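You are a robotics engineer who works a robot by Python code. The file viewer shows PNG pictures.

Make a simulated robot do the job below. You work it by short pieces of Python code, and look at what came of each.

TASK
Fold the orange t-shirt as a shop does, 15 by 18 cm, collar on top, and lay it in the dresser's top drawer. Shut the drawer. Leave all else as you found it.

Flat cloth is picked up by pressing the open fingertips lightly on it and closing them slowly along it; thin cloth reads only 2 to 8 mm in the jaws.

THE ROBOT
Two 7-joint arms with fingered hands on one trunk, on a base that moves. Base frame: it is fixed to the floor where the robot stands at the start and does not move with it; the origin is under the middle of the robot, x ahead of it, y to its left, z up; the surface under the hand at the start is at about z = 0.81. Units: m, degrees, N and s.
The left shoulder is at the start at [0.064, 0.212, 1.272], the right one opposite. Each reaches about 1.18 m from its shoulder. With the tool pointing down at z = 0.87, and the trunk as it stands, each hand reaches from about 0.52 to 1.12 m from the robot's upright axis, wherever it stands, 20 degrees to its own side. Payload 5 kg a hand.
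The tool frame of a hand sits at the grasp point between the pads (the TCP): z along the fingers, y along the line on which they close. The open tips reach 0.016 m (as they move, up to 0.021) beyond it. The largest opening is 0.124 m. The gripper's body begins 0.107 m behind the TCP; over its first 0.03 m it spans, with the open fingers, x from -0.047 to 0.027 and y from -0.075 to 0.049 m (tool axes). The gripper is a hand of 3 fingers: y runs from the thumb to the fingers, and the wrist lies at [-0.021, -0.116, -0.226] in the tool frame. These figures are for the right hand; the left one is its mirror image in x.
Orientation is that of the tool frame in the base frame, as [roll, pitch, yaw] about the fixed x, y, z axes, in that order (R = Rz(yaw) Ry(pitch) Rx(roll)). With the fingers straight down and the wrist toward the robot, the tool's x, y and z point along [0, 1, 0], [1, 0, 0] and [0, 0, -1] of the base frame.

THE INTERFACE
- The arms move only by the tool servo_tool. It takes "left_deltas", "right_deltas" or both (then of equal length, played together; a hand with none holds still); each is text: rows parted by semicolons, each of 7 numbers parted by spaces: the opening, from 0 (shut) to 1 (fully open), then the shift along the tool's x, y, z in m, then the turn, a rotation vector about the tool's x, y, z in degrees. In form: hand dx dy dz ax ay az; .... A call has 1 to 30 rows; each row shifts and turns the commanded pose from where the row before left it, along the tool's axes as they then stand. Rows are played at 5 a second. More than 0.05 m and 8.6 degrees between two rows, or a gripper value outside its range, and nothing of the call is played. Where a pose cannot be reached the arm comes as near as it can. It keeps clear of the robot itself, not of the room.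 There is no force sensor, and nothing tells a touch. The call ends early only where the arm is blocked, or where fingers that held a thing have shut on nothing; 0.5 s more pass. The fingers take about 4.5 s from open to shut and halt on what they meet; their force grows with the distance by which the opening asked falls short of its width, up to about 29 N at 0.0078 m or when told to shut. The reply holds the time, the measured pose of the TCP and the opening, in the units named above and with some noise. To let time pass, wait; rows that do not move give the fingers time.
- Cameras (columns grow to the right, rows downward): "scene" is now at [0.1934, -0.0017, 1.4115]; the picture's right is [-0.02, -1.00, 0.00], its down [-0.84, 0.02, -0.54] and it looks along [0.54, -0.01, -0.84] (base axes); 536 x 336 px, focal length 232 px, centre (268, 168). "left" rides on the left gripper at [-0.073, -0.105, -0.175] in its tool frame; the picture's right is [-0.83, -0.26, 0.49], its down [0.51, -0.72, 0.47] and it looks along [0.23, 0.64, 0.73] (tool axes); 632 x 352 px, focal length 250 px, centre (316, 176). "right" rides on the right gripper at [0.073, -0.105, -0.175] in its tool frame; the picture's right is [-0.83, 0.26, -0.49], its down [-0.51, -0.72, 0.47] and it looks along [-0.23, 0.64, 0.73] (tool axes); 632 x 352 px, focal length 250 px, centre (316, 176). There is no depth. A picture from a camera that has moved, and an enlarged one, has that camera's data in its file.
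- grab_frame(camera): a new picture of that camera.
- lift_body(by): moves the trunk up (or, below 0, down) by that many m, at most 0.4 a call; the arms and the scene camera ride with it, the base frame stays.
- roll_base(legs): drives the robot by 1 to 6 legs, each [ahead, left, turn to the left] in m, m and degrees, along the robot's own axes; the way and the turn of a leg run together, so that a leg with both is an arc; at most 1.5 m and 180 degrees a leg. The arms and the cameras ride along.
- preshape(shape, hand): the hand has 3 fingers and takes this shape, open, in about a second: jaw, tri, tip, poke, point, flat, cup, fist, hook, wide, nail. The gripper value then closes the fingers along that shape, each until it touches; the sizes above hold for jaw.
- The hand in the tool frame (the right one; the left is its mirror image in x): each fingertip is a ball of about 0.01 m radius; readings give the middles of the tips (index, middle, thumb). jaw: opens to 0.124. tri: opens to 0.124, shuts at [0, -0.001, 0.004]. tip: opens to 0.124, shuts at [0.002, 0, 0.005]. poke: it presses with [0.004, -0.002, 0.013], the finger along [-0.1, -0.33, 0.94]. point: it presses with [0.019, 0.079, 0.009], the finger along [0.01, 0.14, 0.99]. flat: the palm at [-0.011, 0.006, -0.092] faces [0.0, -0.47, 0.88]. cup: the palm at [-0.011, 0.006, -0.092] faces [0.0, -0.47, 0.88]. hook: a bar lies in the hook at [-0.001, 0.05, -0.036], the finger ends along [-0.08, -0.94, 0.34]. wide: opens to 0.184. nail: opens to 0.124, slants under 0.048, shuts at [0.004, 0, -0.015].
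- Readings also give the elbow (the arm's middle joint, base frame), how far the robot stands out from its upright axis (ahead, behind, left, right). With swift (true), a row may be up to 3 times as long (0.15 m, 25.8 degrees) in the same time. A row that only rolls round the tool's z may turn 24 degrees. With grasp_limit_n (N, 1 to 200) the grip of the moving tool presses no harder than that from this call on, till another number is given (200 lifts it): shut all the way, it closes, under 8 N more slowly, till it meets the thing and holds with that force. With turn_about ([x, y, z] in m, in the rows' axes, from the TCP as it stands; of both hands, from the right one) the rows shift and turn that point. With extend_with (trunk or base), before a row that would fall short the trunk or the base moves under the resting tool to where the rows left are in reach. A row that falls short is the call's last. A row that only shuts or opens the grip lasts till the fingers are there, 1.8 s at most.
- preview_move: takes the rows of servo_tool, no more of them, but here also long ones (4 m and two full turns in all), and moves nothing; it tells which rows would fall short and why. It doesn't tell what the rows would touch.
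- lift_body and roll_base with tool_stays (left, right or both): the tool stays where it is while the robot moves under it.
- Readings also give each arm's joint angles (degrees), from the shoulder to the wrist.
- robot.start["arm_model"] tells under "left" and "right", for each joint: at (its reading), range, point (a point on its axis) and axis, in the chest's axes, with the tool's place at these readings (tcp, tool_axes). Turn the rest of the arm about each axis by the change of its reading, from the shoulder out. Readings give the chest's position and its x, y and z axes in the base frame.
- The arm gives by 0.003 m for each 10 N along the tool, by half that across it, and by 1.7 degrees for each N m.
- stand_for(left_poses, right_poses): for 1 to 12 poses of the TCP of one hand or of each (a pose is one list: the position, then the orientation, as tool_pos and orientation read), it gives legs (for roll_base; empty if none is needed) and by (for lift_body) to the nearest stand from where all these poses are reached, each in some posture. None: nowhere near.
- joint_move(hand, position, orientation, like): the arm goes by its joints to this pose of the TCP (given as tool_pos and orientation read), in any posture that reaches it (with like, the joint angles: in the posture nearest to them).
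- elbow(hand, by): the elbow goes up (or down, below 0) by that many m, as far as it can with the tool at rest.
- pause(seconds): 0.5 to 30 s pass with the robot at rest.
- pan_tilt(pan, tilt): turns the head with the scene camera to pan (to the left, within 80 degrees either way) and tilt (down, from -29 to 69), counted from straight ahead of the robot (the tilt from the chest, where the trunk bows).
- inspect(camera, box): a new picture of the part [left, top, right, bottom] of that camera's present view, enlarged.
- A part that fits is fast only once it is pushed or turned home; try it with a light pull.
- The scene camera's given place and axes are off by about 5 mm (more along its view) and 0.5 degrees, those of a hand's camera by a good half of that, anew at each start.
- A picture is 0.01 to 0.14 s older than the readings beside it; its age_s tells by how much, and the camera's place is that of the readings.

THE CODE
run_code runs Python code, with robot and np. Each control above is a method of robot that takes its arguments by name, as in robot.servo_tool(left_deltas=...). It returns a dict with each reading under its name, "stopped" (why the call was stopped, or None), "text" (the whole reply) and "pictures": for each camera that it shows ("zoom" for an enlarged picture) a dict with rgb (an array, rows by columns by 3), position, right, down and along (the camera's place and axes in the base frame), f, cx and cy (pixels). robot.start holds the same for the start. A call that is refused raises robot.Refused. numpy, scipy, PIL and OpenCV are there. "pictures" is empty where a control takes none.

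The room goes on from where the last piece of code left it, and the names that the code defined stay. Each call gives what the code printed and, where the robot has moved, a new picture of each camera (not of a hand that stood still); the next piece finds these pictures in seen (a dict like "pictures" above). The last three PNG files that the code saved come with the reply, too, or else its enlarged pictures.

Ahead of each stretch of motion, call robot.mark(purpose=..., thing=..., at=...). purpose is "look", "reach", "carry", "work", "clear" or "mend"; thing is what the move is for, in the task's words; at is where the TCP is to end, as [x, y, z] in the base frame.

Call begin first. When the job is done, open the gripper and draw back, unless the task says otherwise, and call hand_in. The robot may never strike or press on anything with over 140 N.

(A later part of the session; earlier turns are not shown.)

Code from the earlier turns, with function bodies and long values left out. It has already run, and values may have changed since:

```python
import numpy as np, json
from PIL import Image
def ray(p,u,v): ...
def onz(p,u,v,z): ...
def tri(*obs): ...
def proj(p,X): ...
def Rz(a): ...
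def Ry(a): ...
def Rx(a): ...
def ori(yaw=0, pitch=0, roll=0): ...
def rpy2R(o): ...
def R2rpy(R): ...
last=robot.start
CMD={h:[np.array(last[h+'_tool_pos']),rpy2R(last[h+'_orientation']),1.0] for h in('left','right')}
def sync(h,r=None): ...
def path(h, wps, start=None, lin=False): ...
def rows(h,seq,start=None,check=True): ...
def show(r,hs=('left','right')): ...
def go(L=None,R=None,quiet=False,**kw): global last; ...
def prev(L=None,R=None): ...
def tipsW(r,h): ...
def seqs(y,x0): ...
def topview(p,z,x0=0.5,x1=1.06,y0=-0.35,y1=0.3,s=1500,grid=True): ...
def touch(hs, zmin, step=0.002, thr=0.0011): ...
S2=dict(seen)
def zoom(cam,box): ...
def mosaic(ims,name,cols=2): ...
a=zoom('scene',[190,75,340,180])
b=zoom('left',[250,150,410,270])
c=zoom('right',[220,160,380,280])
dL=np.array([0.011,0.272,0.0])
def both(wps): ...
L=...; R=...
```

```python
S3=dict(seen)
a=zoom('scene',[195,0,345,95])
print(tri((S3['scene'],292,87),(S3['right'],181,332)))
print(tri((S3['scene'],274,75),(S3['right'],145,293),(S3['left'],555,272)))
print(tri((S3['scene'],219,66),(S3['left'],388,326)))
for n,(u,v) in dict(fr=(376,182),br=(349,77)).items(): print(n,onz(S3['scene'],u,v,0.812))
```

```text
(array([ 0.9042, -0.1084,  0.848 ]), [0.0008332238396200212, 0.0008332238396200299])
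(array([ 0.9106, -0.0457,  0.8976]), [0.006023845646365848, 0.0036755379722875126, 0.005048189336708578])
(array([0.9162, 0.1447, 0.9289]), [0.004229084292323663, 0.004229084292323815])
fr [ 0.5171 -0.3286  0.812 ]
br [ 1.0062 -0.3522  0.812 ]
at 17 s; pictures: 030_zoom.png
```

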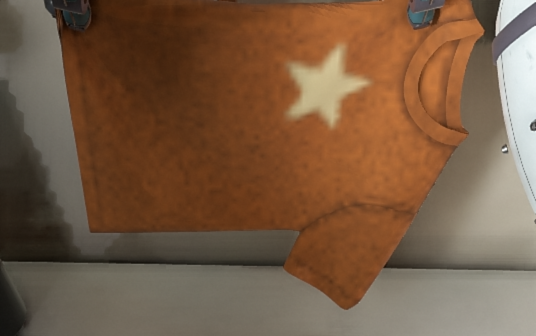

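```python
robot.mark(purpose='work',thing='orange t-shirt',at=[0.61,-0.138,0.836])
L,R=both([(3,(0.915,-0.15,1.082),ori(-2,16)),(5,(0.855,-0.148,1.05),ori(-2,19)),(15,(0.665,-0.14,0.862),ori(-2,30)),(5,(0.612,-0.138,0.838),ori(-2,32))])
r=robot.preview_move(left_deltas=rows('left',L),right_deltas=rows('right',R));print(r['text'])
if 'fall short' not in r['text']:
    r=go(L,R)
    a=zoom('scene',[185,85,345,185])
```

```text
every row is in reach
left fingertips at the last pose, as now bent (base frame): [[0.637, 0.126, 0.841], [0.63, 0.15, 0.839], [0.619, 0.132, 0.835]]
right fingertips at the last pose, as now bent (base frame): [[0.627, -0.131, 0.842], [0.624, -0.154, 0.842], [0.606, -0.136, 0.834]]
t 23.4 stopped None
left pos [0.6228, 0.1342, 0.838] err mm [-0.2  0.2  0. ] rot err [-0.1  0.3  0.1] w 0.0014
   tips [[-0.012, 0.0129, 0.0045], [0.0162, 0.0061, 0.0026], [-0.0039, -0.0047, 0.0024]] q [21.5, 29.1, -26.9, 129.4, -18.6, -56.5, 45.0] elbow [0.075, 0.4301, 0.845]
right pos [0.612, -0.1385, 0.8388] err mm [ 0.  -0.5  0.8] rot err [ 0.1  0.3 -0.1] w 0.0073
   tips [[0.0108, 0.0147, 0.0053], [-0.0148, 0.0131, 0.0046], [0.003, -0.0062, 0.0008]] q [17.3, 22.1, -22.7, 130.5, -22.1, -57.3, 40.2] elbow [0.042, -0.3789, 0.8231]
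at 23 s; pictures: scene, right, left, 033_zoom.png
```

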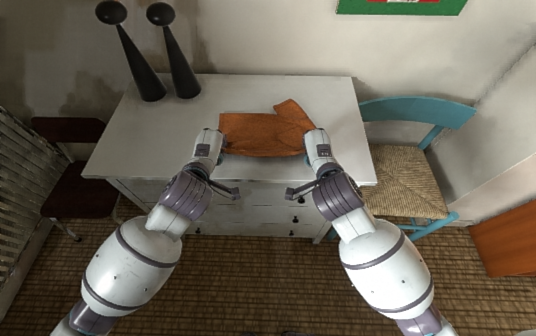

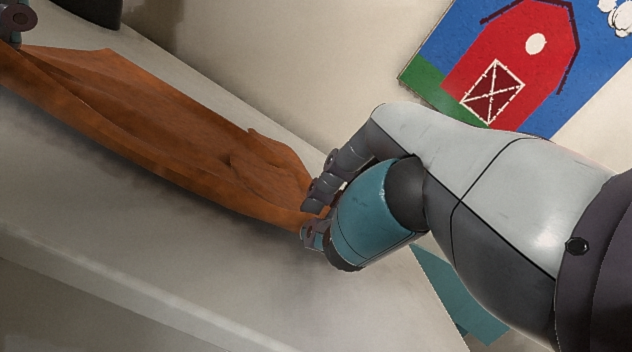

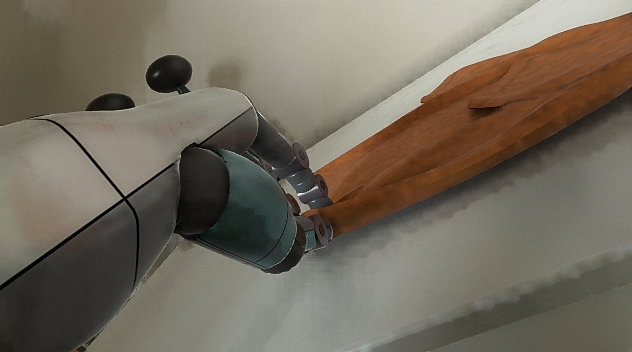

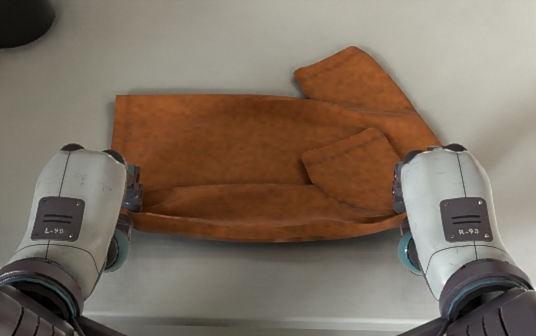

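```python
robot.mark(purpose='clear',thing='orange t-shirt',at=[0.59,-0.15,0.90])
def rel(h,wps,lin=False):
    p=CMD[h][0];return path(h,[(n,p+np.array(d),Q,g) for n,d,Q,g in wps],lin=lin)
L=rel('left',[(7,(-0.004,0,0.004),None,0.27),(4,(-0.028,0.003,0.022),None,0.33),(5,(-0.02,0.02,0.07),ori(-2,22),0.36)])
R=rel('right',[(7,(-0.004,0,0.004),None,0.27),(4,(-0.028,-0.003,0.022),None,0.33),(5,(-0.02,-0.02,0.07),ori(-2,22),0.36)])
r=robot.preview_move(left_deltas=rows('left',L),right_deltas=rows('right',R));print(r['text'])
if 'fall short' not in r['text']:
    r=go(L,R)
    a=zoom('scene',[195,85,335,173]);Image.fromarray(a['rgb']).save('z.png')
    Image.fromarray(topview(a,0.817,0.5,0.98,-0.3,0.25,1700)).save('a.png')
```

```text
every row is in reach
left fingertips at the last pose, as now bent (base frame): [[0.616, 0.142, 0.908], [0.61, 0.17, 0.908], [0.599, 0.15, 0.904]]
right fingertips at the last pose, as now bent (base frame): [[0.608, -0.149, 0.91], [0.605, -0.174, 0.91], [0.587, -0.155, 0.906]]
t 27.9 stopped None
left pos [0.603, 0.1544, 0.9085] err mm [0.  0.4 0.5] rot err [0.1 0.1 0. ] w 0.0432
   tips [[-0.0083, 0.0315, 0.0049], [0.0161, 0.0317, 0.0057], [0.0005, -0.0332, 0.0041]] q [29.5, 32.3, -24.0, 137.6, -1.0, -76.6, 38.6] elbow [0.1341, 0.4549, 0.8639]
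right pos [0.5919, -0.1583, 0.9082] err mm [-0.1 -0.3  0.2] rot err [0.1 0.3 0. ] w 0.0428
   tips [[0.01, 0.0317, 0.0053], [-0.0156, 0.0323, 0.0054], [-0.0011, -0.0327, 0.0036]] q [25.3, 24.3, -19.6, 138.9, -5.8, -79.0, 32.9] elbow [0.1052, -0.398, 0.832]
at 28 s; pictures: scene, right, left, z.png, a.png
```

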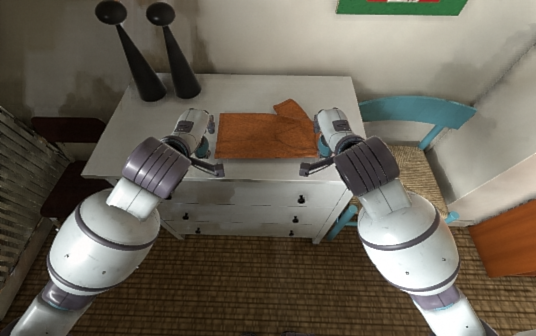

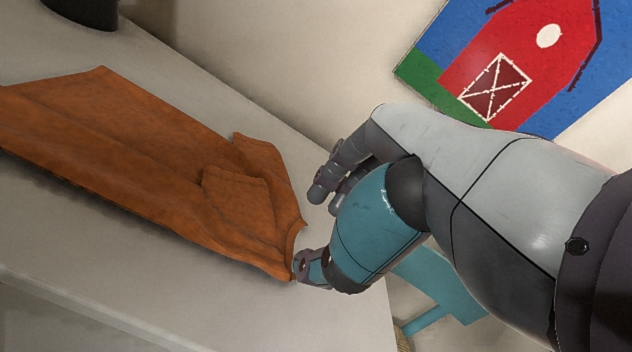

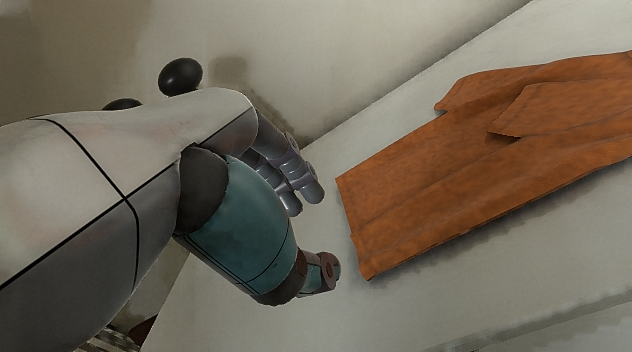

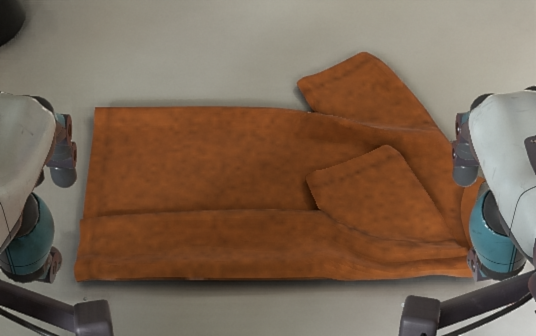

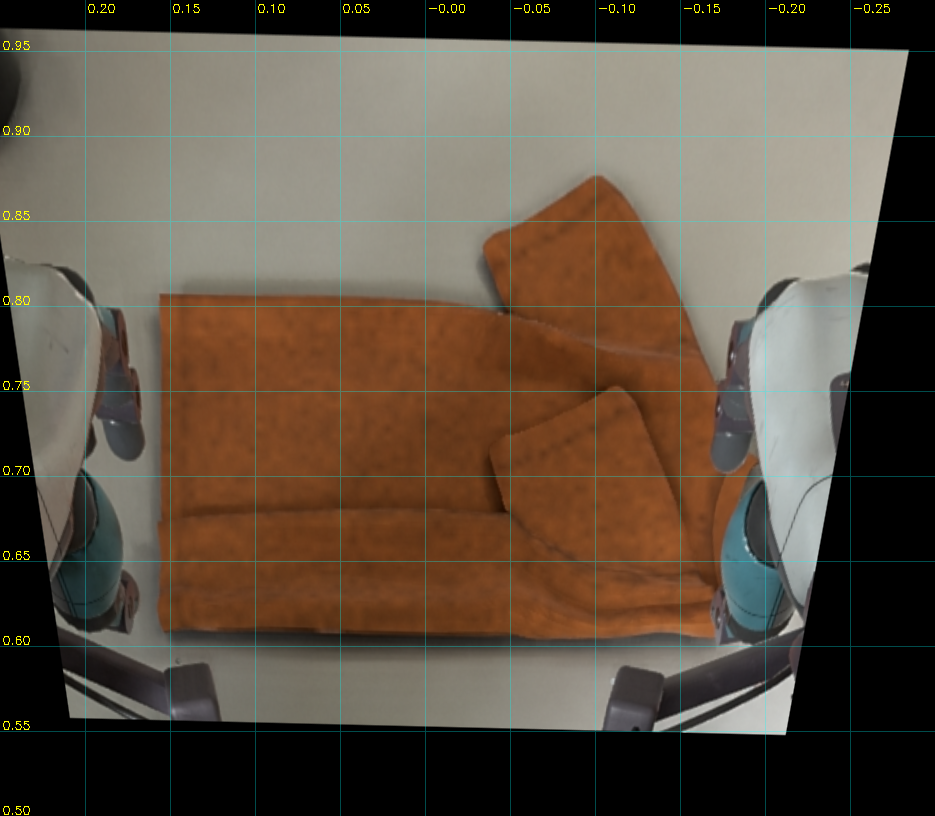

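```python
S4=dict(seen);Z4=a
b=zoom('left',[320,130,500,290]);c=zoom('right',[180,120,360,290])
print('hem far',tri((S4['left'],335,179),(S4['right'],104,65),(Z4,95,107)))
print('hem near',tri((S4['left'],368,281),(Z4,76,281)))
print('sleeve2 low',tri((S4['left'],434,108),(S4['right'],235,132),(Z4,297,80)))
print('sleeve1 low',tri((S4['left'],487,131),(S4['right'],204,167),(Z4,307,173)))
print('sleeve1 top',tri((S4['left'],527,85),(S4['right'],264,178),(Z4,389,145)))
print('sleeve2 top',tri((S4['left'],465,75),(S4['right'],272,145),(Z4,366,52)))
mosaic([b,c],'b.png')
mosaic([topview(S4['left'],0.816,0.55,0.92,-0.25,0.2,1500),topview(S4['right'],0.816,0.55,0.92,-0.25,0.2,1500)],'c.png')
```

```text
hem far (array([0.7999, 0.151 , 0.8255]), [0.0026375653380184506, 0.0009297780341728203, 0.003525638022840171])
hem near (array([0.6718, 0.1774, 0.7278]), [0.0009060132043752683, 0.0009060132043753194])
sleeve2 low (array([ 0.8186, -0.0391,  0.8313]), [0.004332884235195462, 0.003104696813502361, 0.0068859458309033774])
sleeve1 low (array([ 0.6974, -0.0406,  0.8345]), [0.0038476666636302823, 0.004324754716100373, 0.0069179448679543435])
sleeve1 top (array([ 0.7236, -0.1113,  0.8425]), [0.002614158204226681, 0.0022842120628008846, 0.004310652322952133])
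sleeve2 top (array([ 0.8372, -0.1037,  0.8413]), [0.006285892063112289, 0.00698019882686724, 0.009482241903734454])
at 28 s; pictures: b.png, c.png
```

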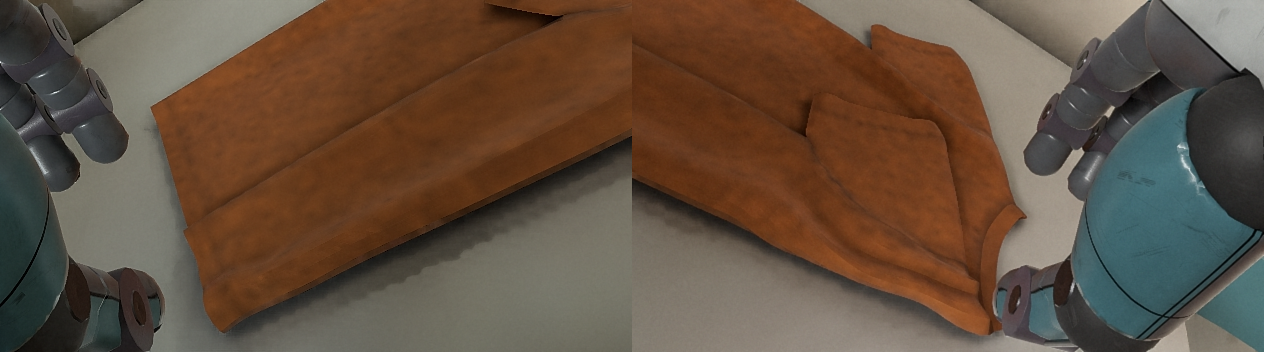

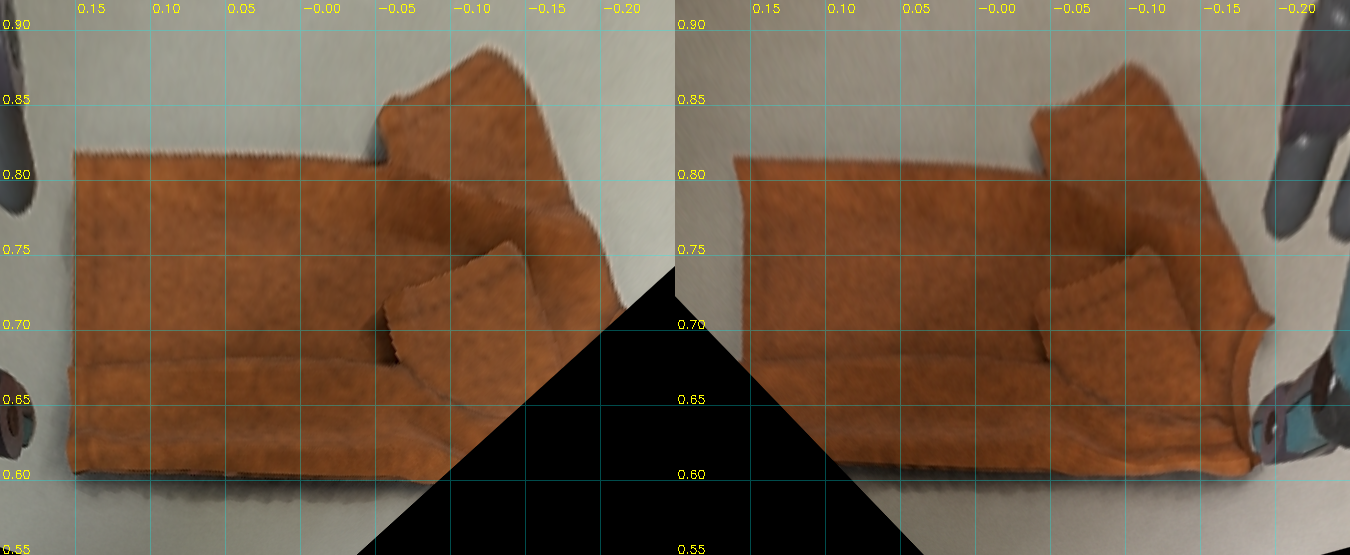

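```python
robot.mark(purpose='reach',thing='orange t-shirt',at=[0.846,-0.098,0.828])
L=path('left',[(7,(0.74,0.14,0.90),ori(-1,5),0.31),(5,(0.79,0.132,0.858),ori(-1,-3),0.30)])
R=path('right',[(7,(0.775,-0.112,0.905),ori(0,5),0.31),(5,(0.846,-0.098,0.862),ori(0,-3),0.30)])
r=robot.preview_move(left_deltas=rows('left',L),right_deltas=rows('right',R));print(r['text'])
if 'fall short' not in r['text']:
    r=go(L,R)
```

```text
every row is in reach
left fingertips at the last pose, as now bent (base frame): [[0.821, 0.124, 0.851], [0.821, 0.148, 0.851], [0.756, 0.133, 0.855]]
right fingertips at the last pose, as now bent (base frame): [[0.878, -0.089, 0.855], [0.878, -0.114, 0.855], [0.813, -0.099, 0.86]]
t 30.9 stopped None
left pos [0.7888, 0.1329, 0.8577] err mm [-1.2  0.9 -0.3] rot err [-0.  -0.  -0.1] w 0.0377
   tips [[-0.0077, 0.0278, 0.0041], [0.0157, 0.0281, 0.005], [0.0005, -0.0292, 0.0038]] q [57.2, 20.1, -27.5, 99.3, 17.7, -88.5, 28.0] elbow [0.337, 0.36, 0.9058]
right pos [0.8459, -0.0978, 0.8625] err mm [-0.1  0.2  0.5] rot err [-0.3  0.1  0.1] w 0.0378
   tips [[0.0093, 0.0282, 0.0048], [-0.0159, 0.0293, 0.0048], [-0.0003, -0.0309, 0.0034]] q [62.3, 12.7, -26.6, 88.7, 13.1, -86.9, 25.4] elbow [0.3789, -0.3009, 0.9211]
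at 31 s; pictures: scene, right, left
```

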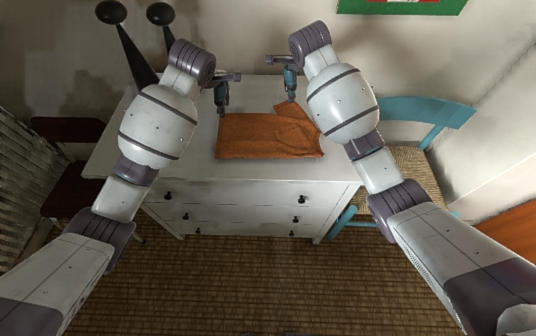

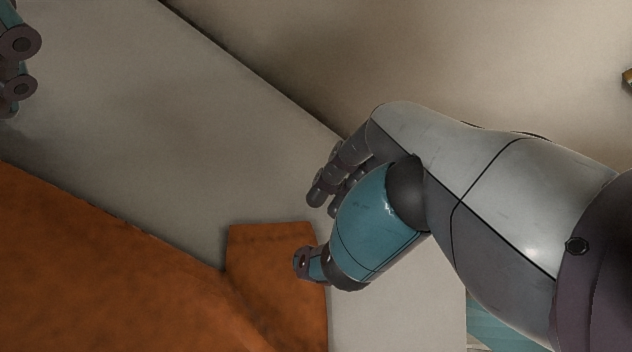

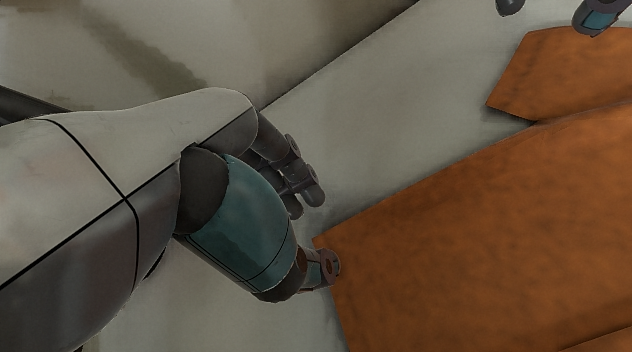

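```python
S5=dict(seen)
a=zoom('scene',[200,88,335,172]);Z5=a
print('hem far',tri((S5['left'],312,239),(S4['left'],335,179)),tri((S5['left'],312,239),(S4['right'],104,65)))
print('sleeve low',tri((S5['right'],230,225),(S4['right'],235,132)),tri((S5['right'],230,225),(S5['left'],485,104)))
print('sleeve top',tri((S5['right'],311,221),(S4['right'],271,144)),tri((S5['right'],311,221),(S5['left'],528,32)))
print('pit',tri((S5['right'],224,272),(S5['left'],535,122)))
for t in tipsW(last,'right'): print(np.round(proj(S5['left'],t),1))
for t in tipsW(last,'left'): print(np.round(proj(S5['right'],t),1))
Image.fromarray(topview(a,0.818,0.55,0.95,-0.25,0.2,2000)).save('a.png')
mosaic([topview(S5['left'],0.818,0.65,0.95,-0.2,0.2,1600),topview(S5['right'],0.818,0.65,0.95,-0.2,0.2,1600)],'c.png')
```

```text
hem far (array([0.7936, 0.1485, 0.8302]), [0.0012934037912608462, 0.0012934037912607666]) (array([0.7958, 0.1493, 0.8278]), [0.0016586280241444747, 0.0016586280241444853])
sleeve low (array([ 0.829 , -0.0374,  0.8226]), [0.0024418304154417915, 0.002441830415441837]) (array([ 0.8187, -0.0354,  0.8431]), [0.0028861319176549786, 0.002886131917655025])
sleeve top (array([ 0.873 , -0.1047,  0.8174]), [0.0017130611236668206, 0.0017130611236668245]) (array([ 0.8526, -0.0958,  0.8505]), [0.003252057618998978, 0.0032520576189993106])
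pit (array([ 0.7868, -0.0494,  0.8375]), [0.003513345582487672, 0.003513345582487918])
[496.3  21.5]
[524.5   1.4]
[572.7  36.8]
[ -9.8 105.9]
[-52.9  83.2]
[-172.7  162.3]
at 31 s; pictures: a.png, c.png
```

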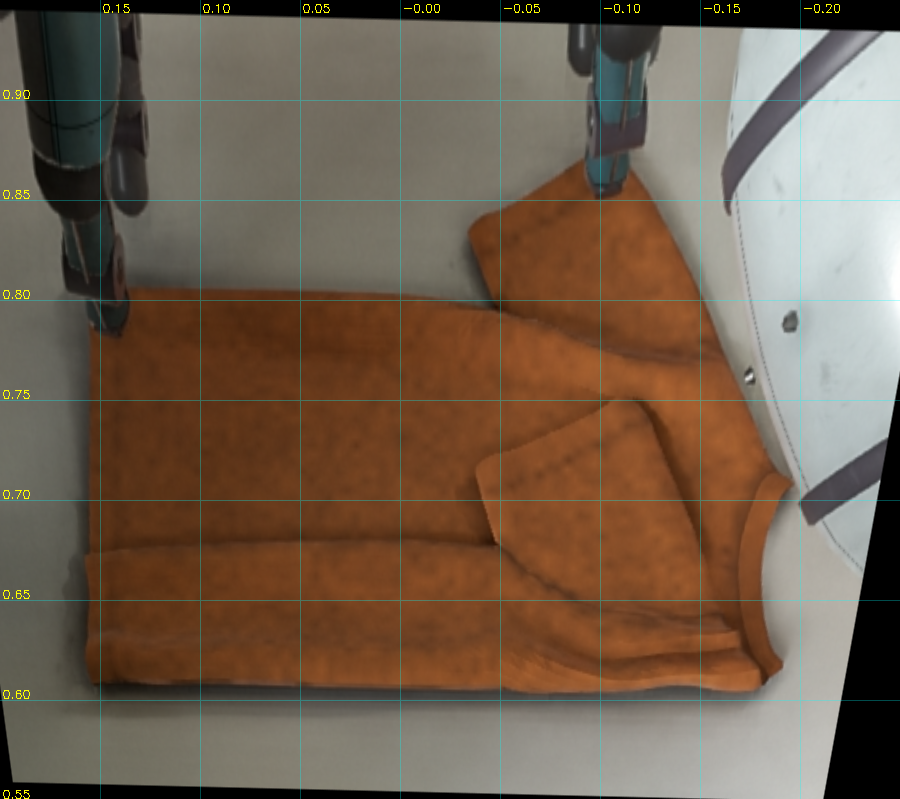

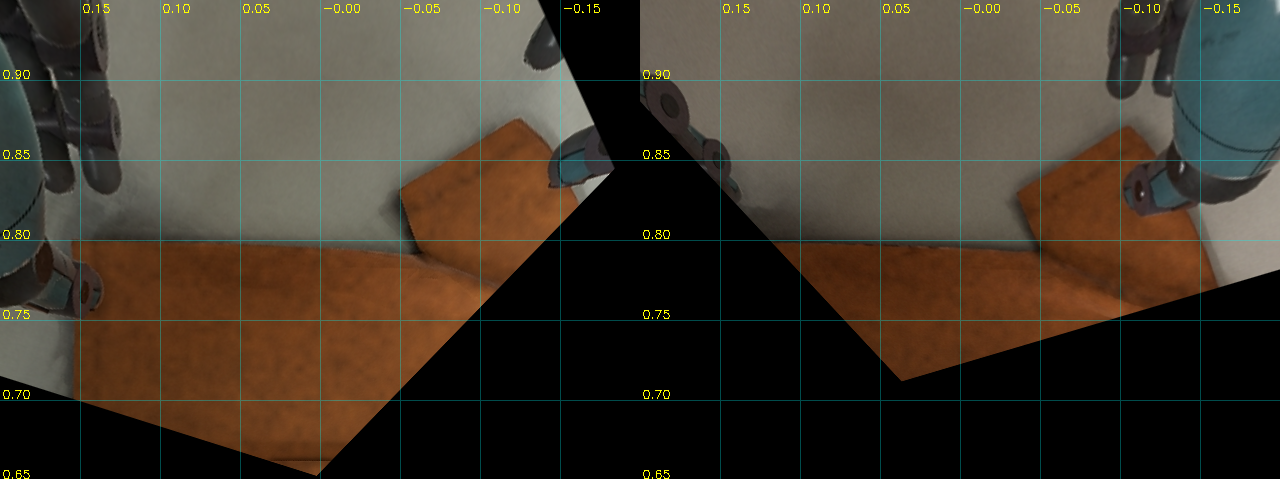

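```python
robot.mark(purpose='reach',thing='orange t-shirt',at=[0.829,-0.10,0.826])
L=path('left',[(4,(0.786,0.130,0.834),None,None),(3,(0.786,0.130,0.8262),None,None)])
R=path('right',[(4,(0.846,-0.10,0.834),None,None),(3,(0.846,-0.10,0.8255),None,None)])
r=go(L,R)
e={h:last[h+'_tool_pos'][2]-CMD[h][0][2] for h in CMD};print(e)
if min(e.values())<0.0007: touch([h for h in e if e[h]<0.0007],0.820,step=0.0015)
L=rel('left',[(10,(-0.017,0,0),ori(-1,0),0.0),(2,(-0.017,0,0),None,0.0)],lin=True)
R=rel('right',[(10,(-0.017,0,0),ori(0,0),0.0),(2,(-0.017,0,0),None,0.0)],lin=True)
r=go(L,R)
mosaic([zoom('left',[250,160,410,280]),zoom('right',[220,160,380,280])],'b.png')
```

```text
t 32.8 stopped None
left pos [0.786, 0.1302, 0.8305] err mm [0.  0.2 4.3] rot err [-0.1 -0.5  0. ] w 0.0379
   tips [[-0.0077, 0.0278, 0.0041], [0.0157, 0.0281, 0.005], [0.0005, -0.0292, 0.0038]] q [55.1, 19.9, -28.0, 98.4, 16.3, -85.4, 28.3] elbow [0.3249, 0.3591, 0.8968]
right pos [0.8461, -0.0998, 0.83] err mm [0.1 0.2 4.5] rot err [ 0.1 -0.4 -0. ] w 0.038
   tips [[0.0093, 0.0282, 0.0048], [-0.0159, 0.0293, 0.0048], [-0.0003, -0.0309, 0.0034]] q [60.2, 12.8, -26.7, 87.2, 12.3, -83.0, 25.5] elbow [0.3661, -0.302, 0.91]
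{'left': np.float64(0.0042999999999999705), 'right': np.float64(0.0044999999999998375)}
t 35.7 stopped None
left pos [0.7682, 0.1293, 0.8293] err mm [-0.8 -0.7  3.1] rot err [-0.2 -0.3  0. ] w 0.0048
   tips [[-0.0082, 0.0135, 0.0056], [0.016, 0.006, 0.0016], [-0.0023, -0.0037, 0.0003]] q [52.3, 21.5, -28.4, 102.8, 14.8, -83.7, 30.3] elbow [0.304, 0.371, 0.888]
right pos [0.8287, -0.1008, 0.8279] err mm [-0.3 -0.8  2.4] rot err [-0.1  0.  -0. ] w 0.003
   tips [[0.0127, 0.0099, 0.0051], [-0.0147, 0.0066, 0.0022], [0.0017, -0.0047, 0.0004]] q [57.2, 13.8, -26.9, 91.9, 10.5, -82.1, 26.8] elbow [0.3449, -0.31, 0.8959]
at 36 s; pictures: scene, right, left, b.png
```

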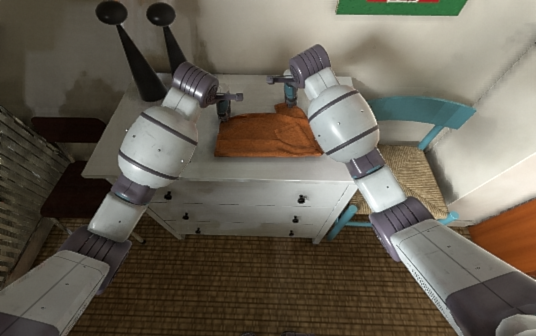

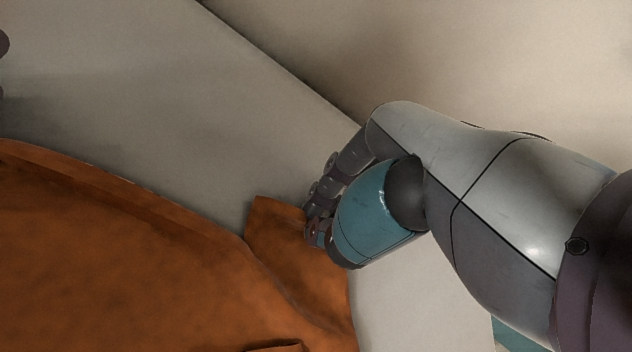

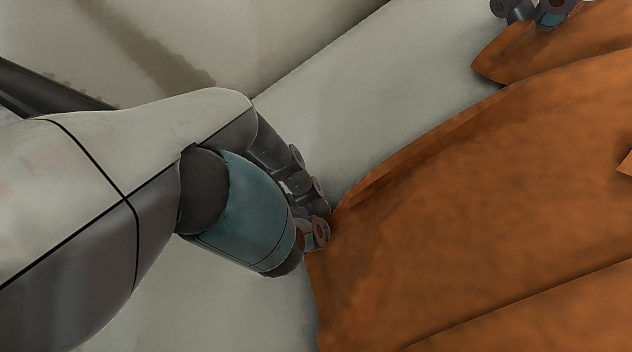

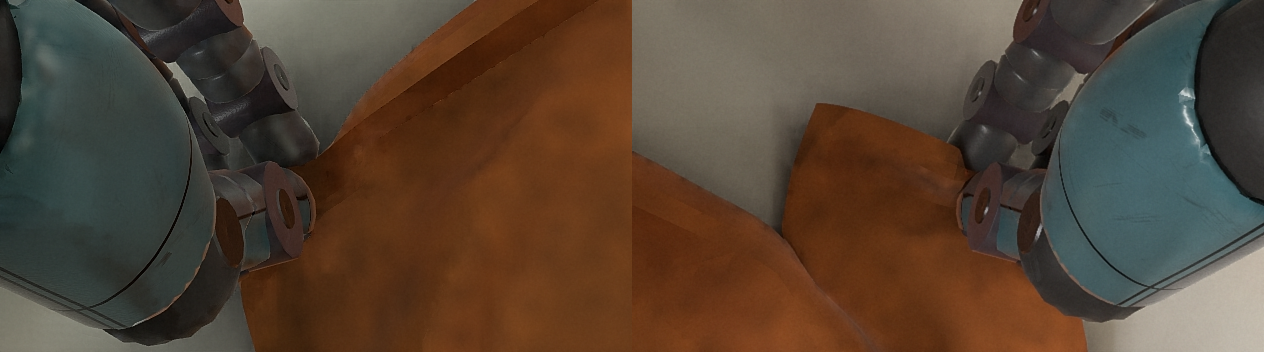

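```python
S6=dict(seen)
a=zoom('scene',[200,88,335,172]);Z6=a
Image.fromarray(topview(a,0.818,0.55,0.95,-0.25,0.2,2000)).save('a.png')
mosaic([zoom('scene',[205,95,295,151]),zoom('left',[460,0,580,100]),zoom('right',[0,100,140,200]),zoom('left',[280,190,385,250])],'b.png')
mosaic([topview(S6['left'],0.818,0.62,0.92,-0.2,0.2,1600),topview(S6['right'],0.818,0.62,0.92,-0.2,0.2,1600)],'c.png')
```

```text
at 36 s; pictures: a.png, b.png, c.png
```

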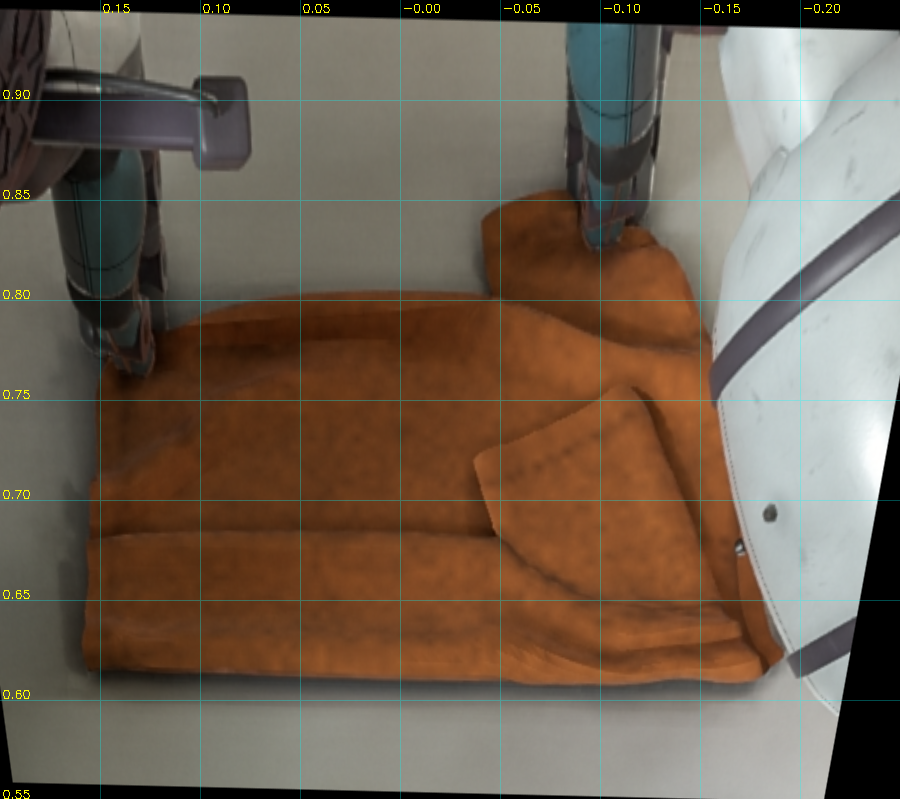

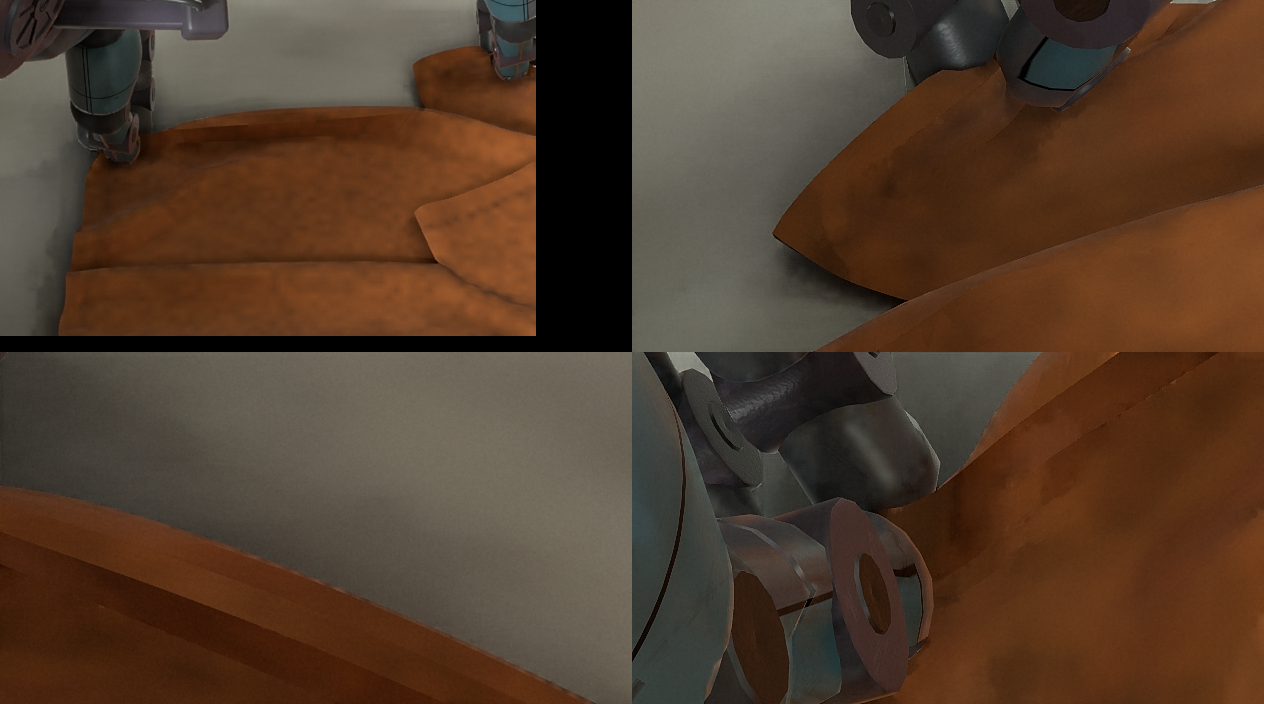

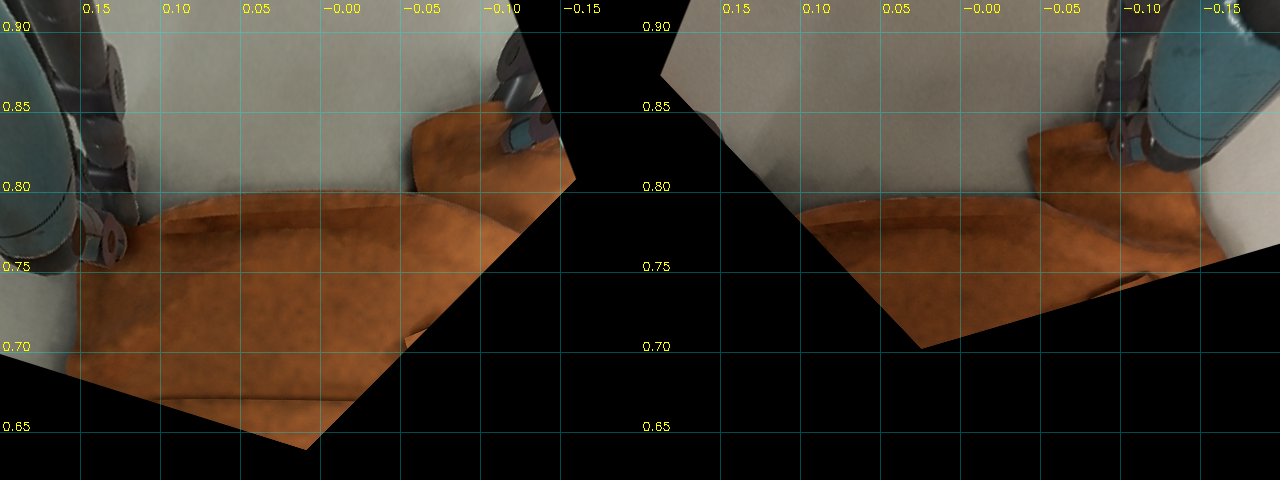

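```python
robot.mark(purpose='work',thing='orange t-shirt',at=[0.657,-0.096,0.85])
L=path('left',[(2,(0.767,0.130,0.834),ori(-1,2),None),(7,(0.750,0.130,0.850),ori(-1,16),None),(9,(0.727,0.131,0.846),ori(-1,32),None)])
R=path('right',[(2,(0.825,-0.10,0.838),ori(0,2),None),(7,(0.755,-0.098,0.895),ori(0,16),None),(9,(0.657,-0.096,0.852),ori(0,32),None)])
r=robot.preview_move(left_deltas=rows('left',L),right_deltas=rows('right',R));print(r['text'])
if 'fall short' not in r['text']:
    r=go(L,R)
    a=zoom('scene',[200,88,335,172]);Z7=a
    Image.fromarray(topview(a,0.82,0.55,0.95,-0.25,0.2,2000)).save('a.png')
```

```text
every row is in reach
left fingertips at the last pose, as now bent (base frame): [[0.74, 0.123, 0.848], [0.733, 0.146, 0.847], [0.723, 0.129, 0.844]]
right fingertips at the last pose, as now bent (base frame): [[0.668, -0.089, 0.853], [0.664, -0.112, 0.854], [0.654, -0.098, 0.849]]
t 40.4 stopped None
left pos [0.7265, 0.1317, 0.8455] err mm [-0.5  0.7 -0.5] rot err [-0.2  0.2 -0.1] w 0.0019
   tips [[-0.0115, 0.0116, 0.0055], [0.0158, 0.0051, 0.002], [-0.0022, -0.0017, 0.0001]] q [33.4, 25.3, -27.4, 117.9, -13.4, -55.7, 42.2] elbow [0.165, 0.401, 0.842]
right pos [0.6569, -0.0959, 0.8522] err mm [-0.1  0.1  0.2] rot err [-0.2  0.2  0.1] w 0.0
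   tips [[0.0041, 0.0115, 0.0042], [-0.0157, 0.006, 0.0031], [-0.0028, -0.0048, 0.0009]] q [27.2, 22.4, -29.5, 126.0, -21.1, -61.1, 42.4] elbow [0.118, -0.3779, 0.8249]
at 40 s; pictures: scene, right, left, a.png
```

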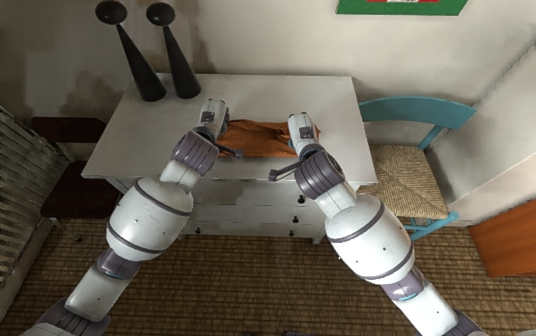

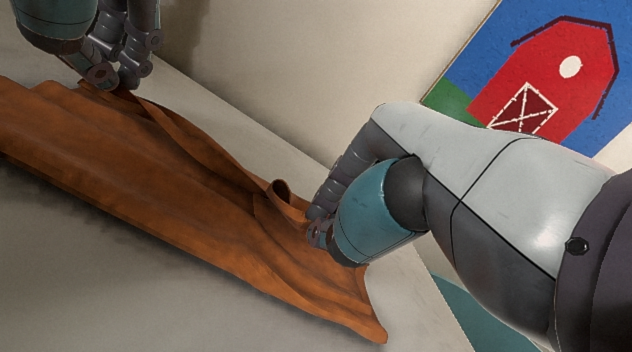

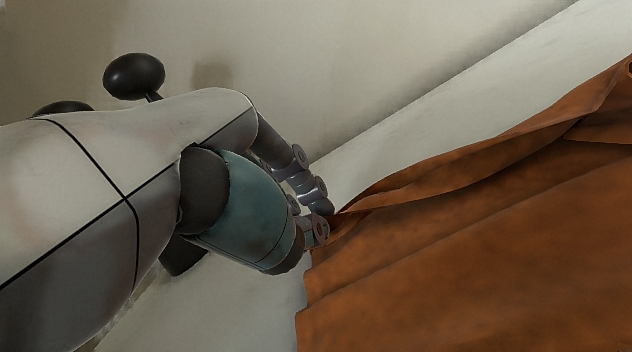

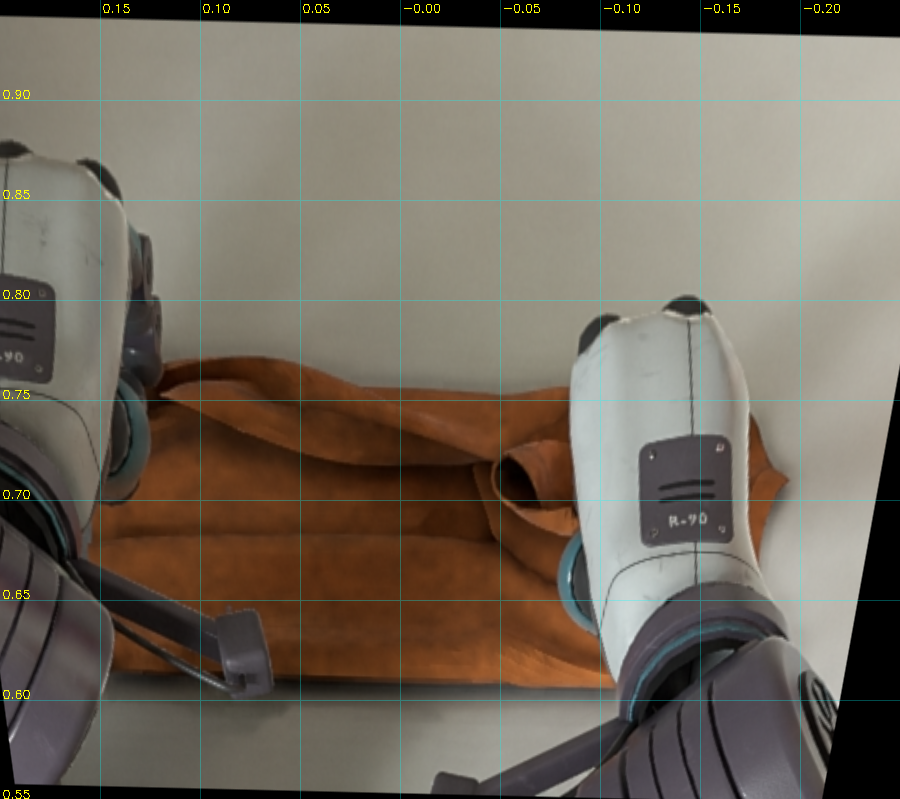

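```python
S7=dict(seen)
mosaic([zoom('left',[280,140,460,280]),zoom('right',[30,40,210,160]),zoom('right',[220,150,380,270]),zoom('left',[470,40,632,170])],'b.png')
```

```text
at 40 s; pictures: b.png
```

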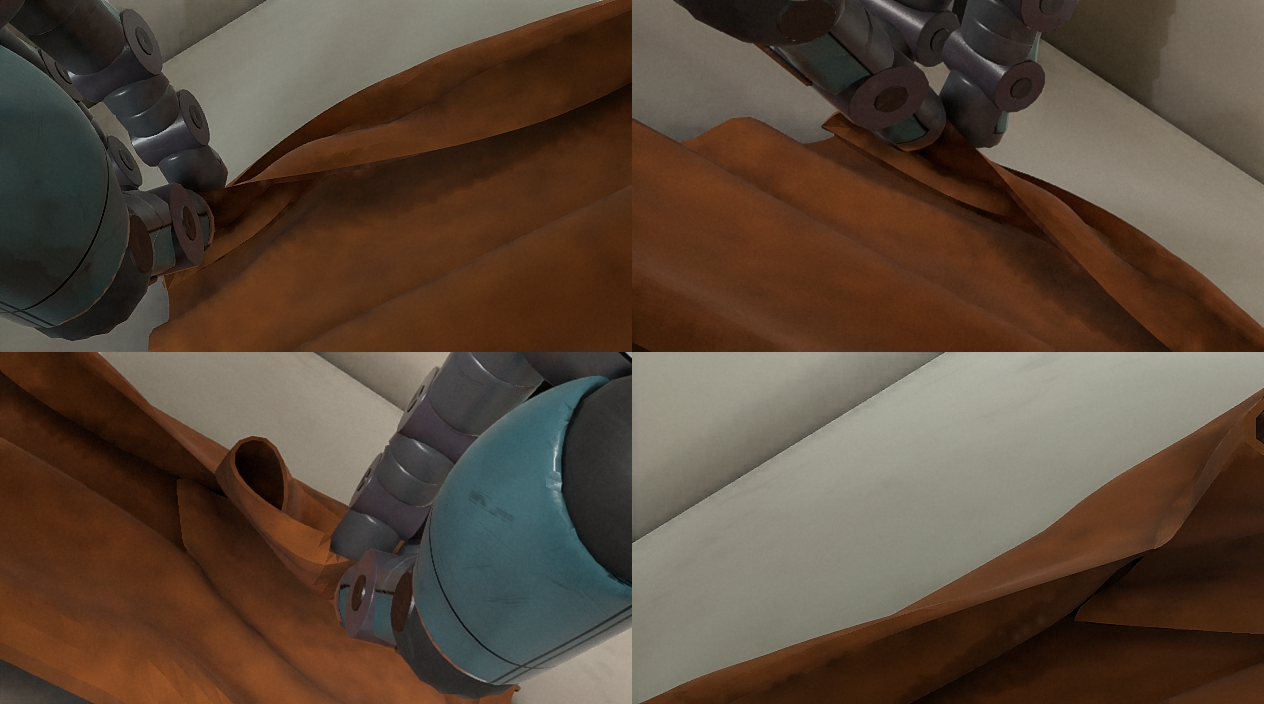

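```python
robot.mark(purpose='clear',thing='orange t-shirt',at=[0.63,-0.19,0.92])
L=rel('left',[(2,(-0.006,0,-0.001),None,0.0),(6,(-0.016,0,0.003),ori(-1,30),0.24),(4,(-0.04,0.004,0.018),ori(-1,28),0.3),(6,(-0.045,0.05,0.075),ori(-1,18),0.36)])
R=rel('right',[(2,(-0.003,0,-0.001),None,0.0),(6,(-0.012,0,0.003),ori(0,30),0.24),(4,(-0.035,-0.004,0.02),ori(0,28),0.3),(6,(-0.03,-0.10,0.075),ori(0,18),0.36)])
r=robot.preview_move(left_deltas=rows('left',L),right_deltas=rows('right',R));print(r['text'])
if 'fall short' not in r['text']:
    r=go(L,R)
    a=zoom('scene',[200,88,335,172]);Z8=a;Image.fromarray(a['rgb']).save('z.png')
    Image.fromarray(topview(a,0.82,0.55,0.85,-0.25,0.2,2200)).save('a.png')
```

```text
every row is in reach
left fingertips at the last pose, as now bent (base frame): [[0.695, 0.169, 0.92], [0.688, 0.197, 0.92], [0.68, 0.18, 0.92]]
right fingertips at the last pose, as now bent (base frame): [[0.639, -0.192, 0.926], [0.634, -0.212, 0.926], [0.623, -0.199, 0.925]]
t 44.5 stopped None
left pos [0.6815, 0.1813, 0.9214] err mm [-0.5  0.3  0.4] rot err [-0.3  0.2 -0.2] w 0.0446
   tips [[-0.0085, 0.0319, 0.0054], [0.0157, 0.0324, 0.0054], [-0.0003, -0.0325, 0.0027]] q [39.7, 32.0, -22.0, 127.7, 9.1, -78.7, 35.3] elbow [0.2059, 0.453, 0.8819]
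right pos [0.627, -0.1964, 0.9276] err mm [ 0.  -0.4  0.6] rot err [0.1 0.3 0.4] w 0.0436
   tips [[0.008, 0.0324, 0.0055], [-0.0155, 0.0319, 0.0052], [-0.0002, -0.0335, 0.0028]] q [33.0, 32.3, -17.4, 135.2, 8.5, -81.4, 34.1] elbow [0.1599, -0.4591, 0.8709]
at 44 s; pictures: scene, right, left, z.png, a.png
```

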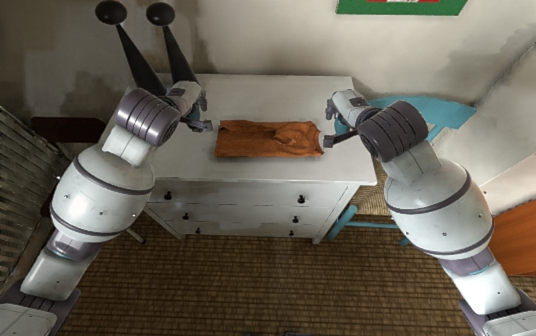

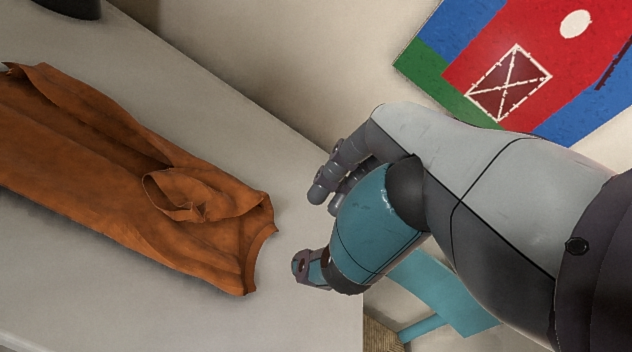

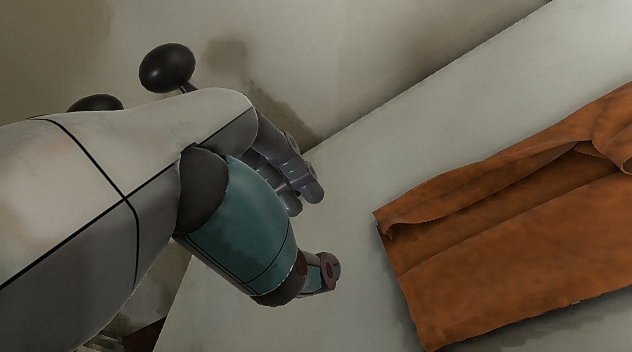

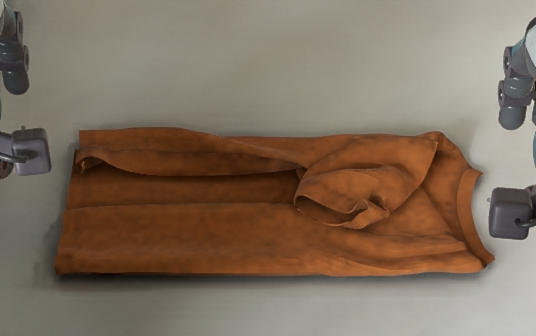

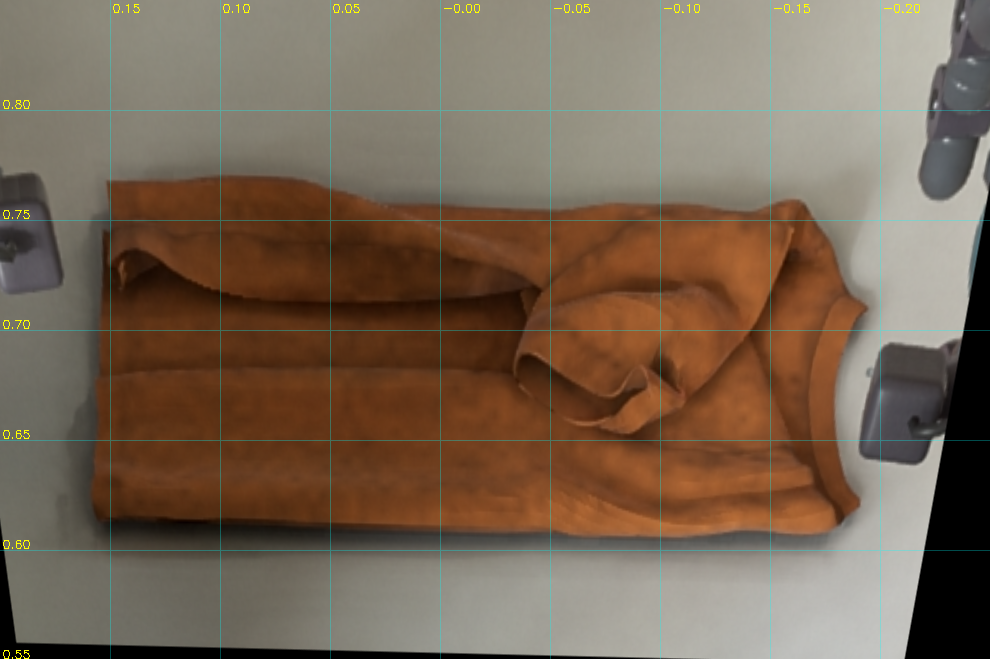

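```python
S8=dict(seen)
mosaic([zoom('left',[355,160,500,290]),zoom('right',[0,40,130,140]),zoom('right',[120,130,300,300]),zoom('left',[490,70,632,200]),zoom('scene',[205,105,275,165]),zoom('scene',[260,105,330,165])],'b.png')
```

```text
at 44 s; pictures: b.png
```

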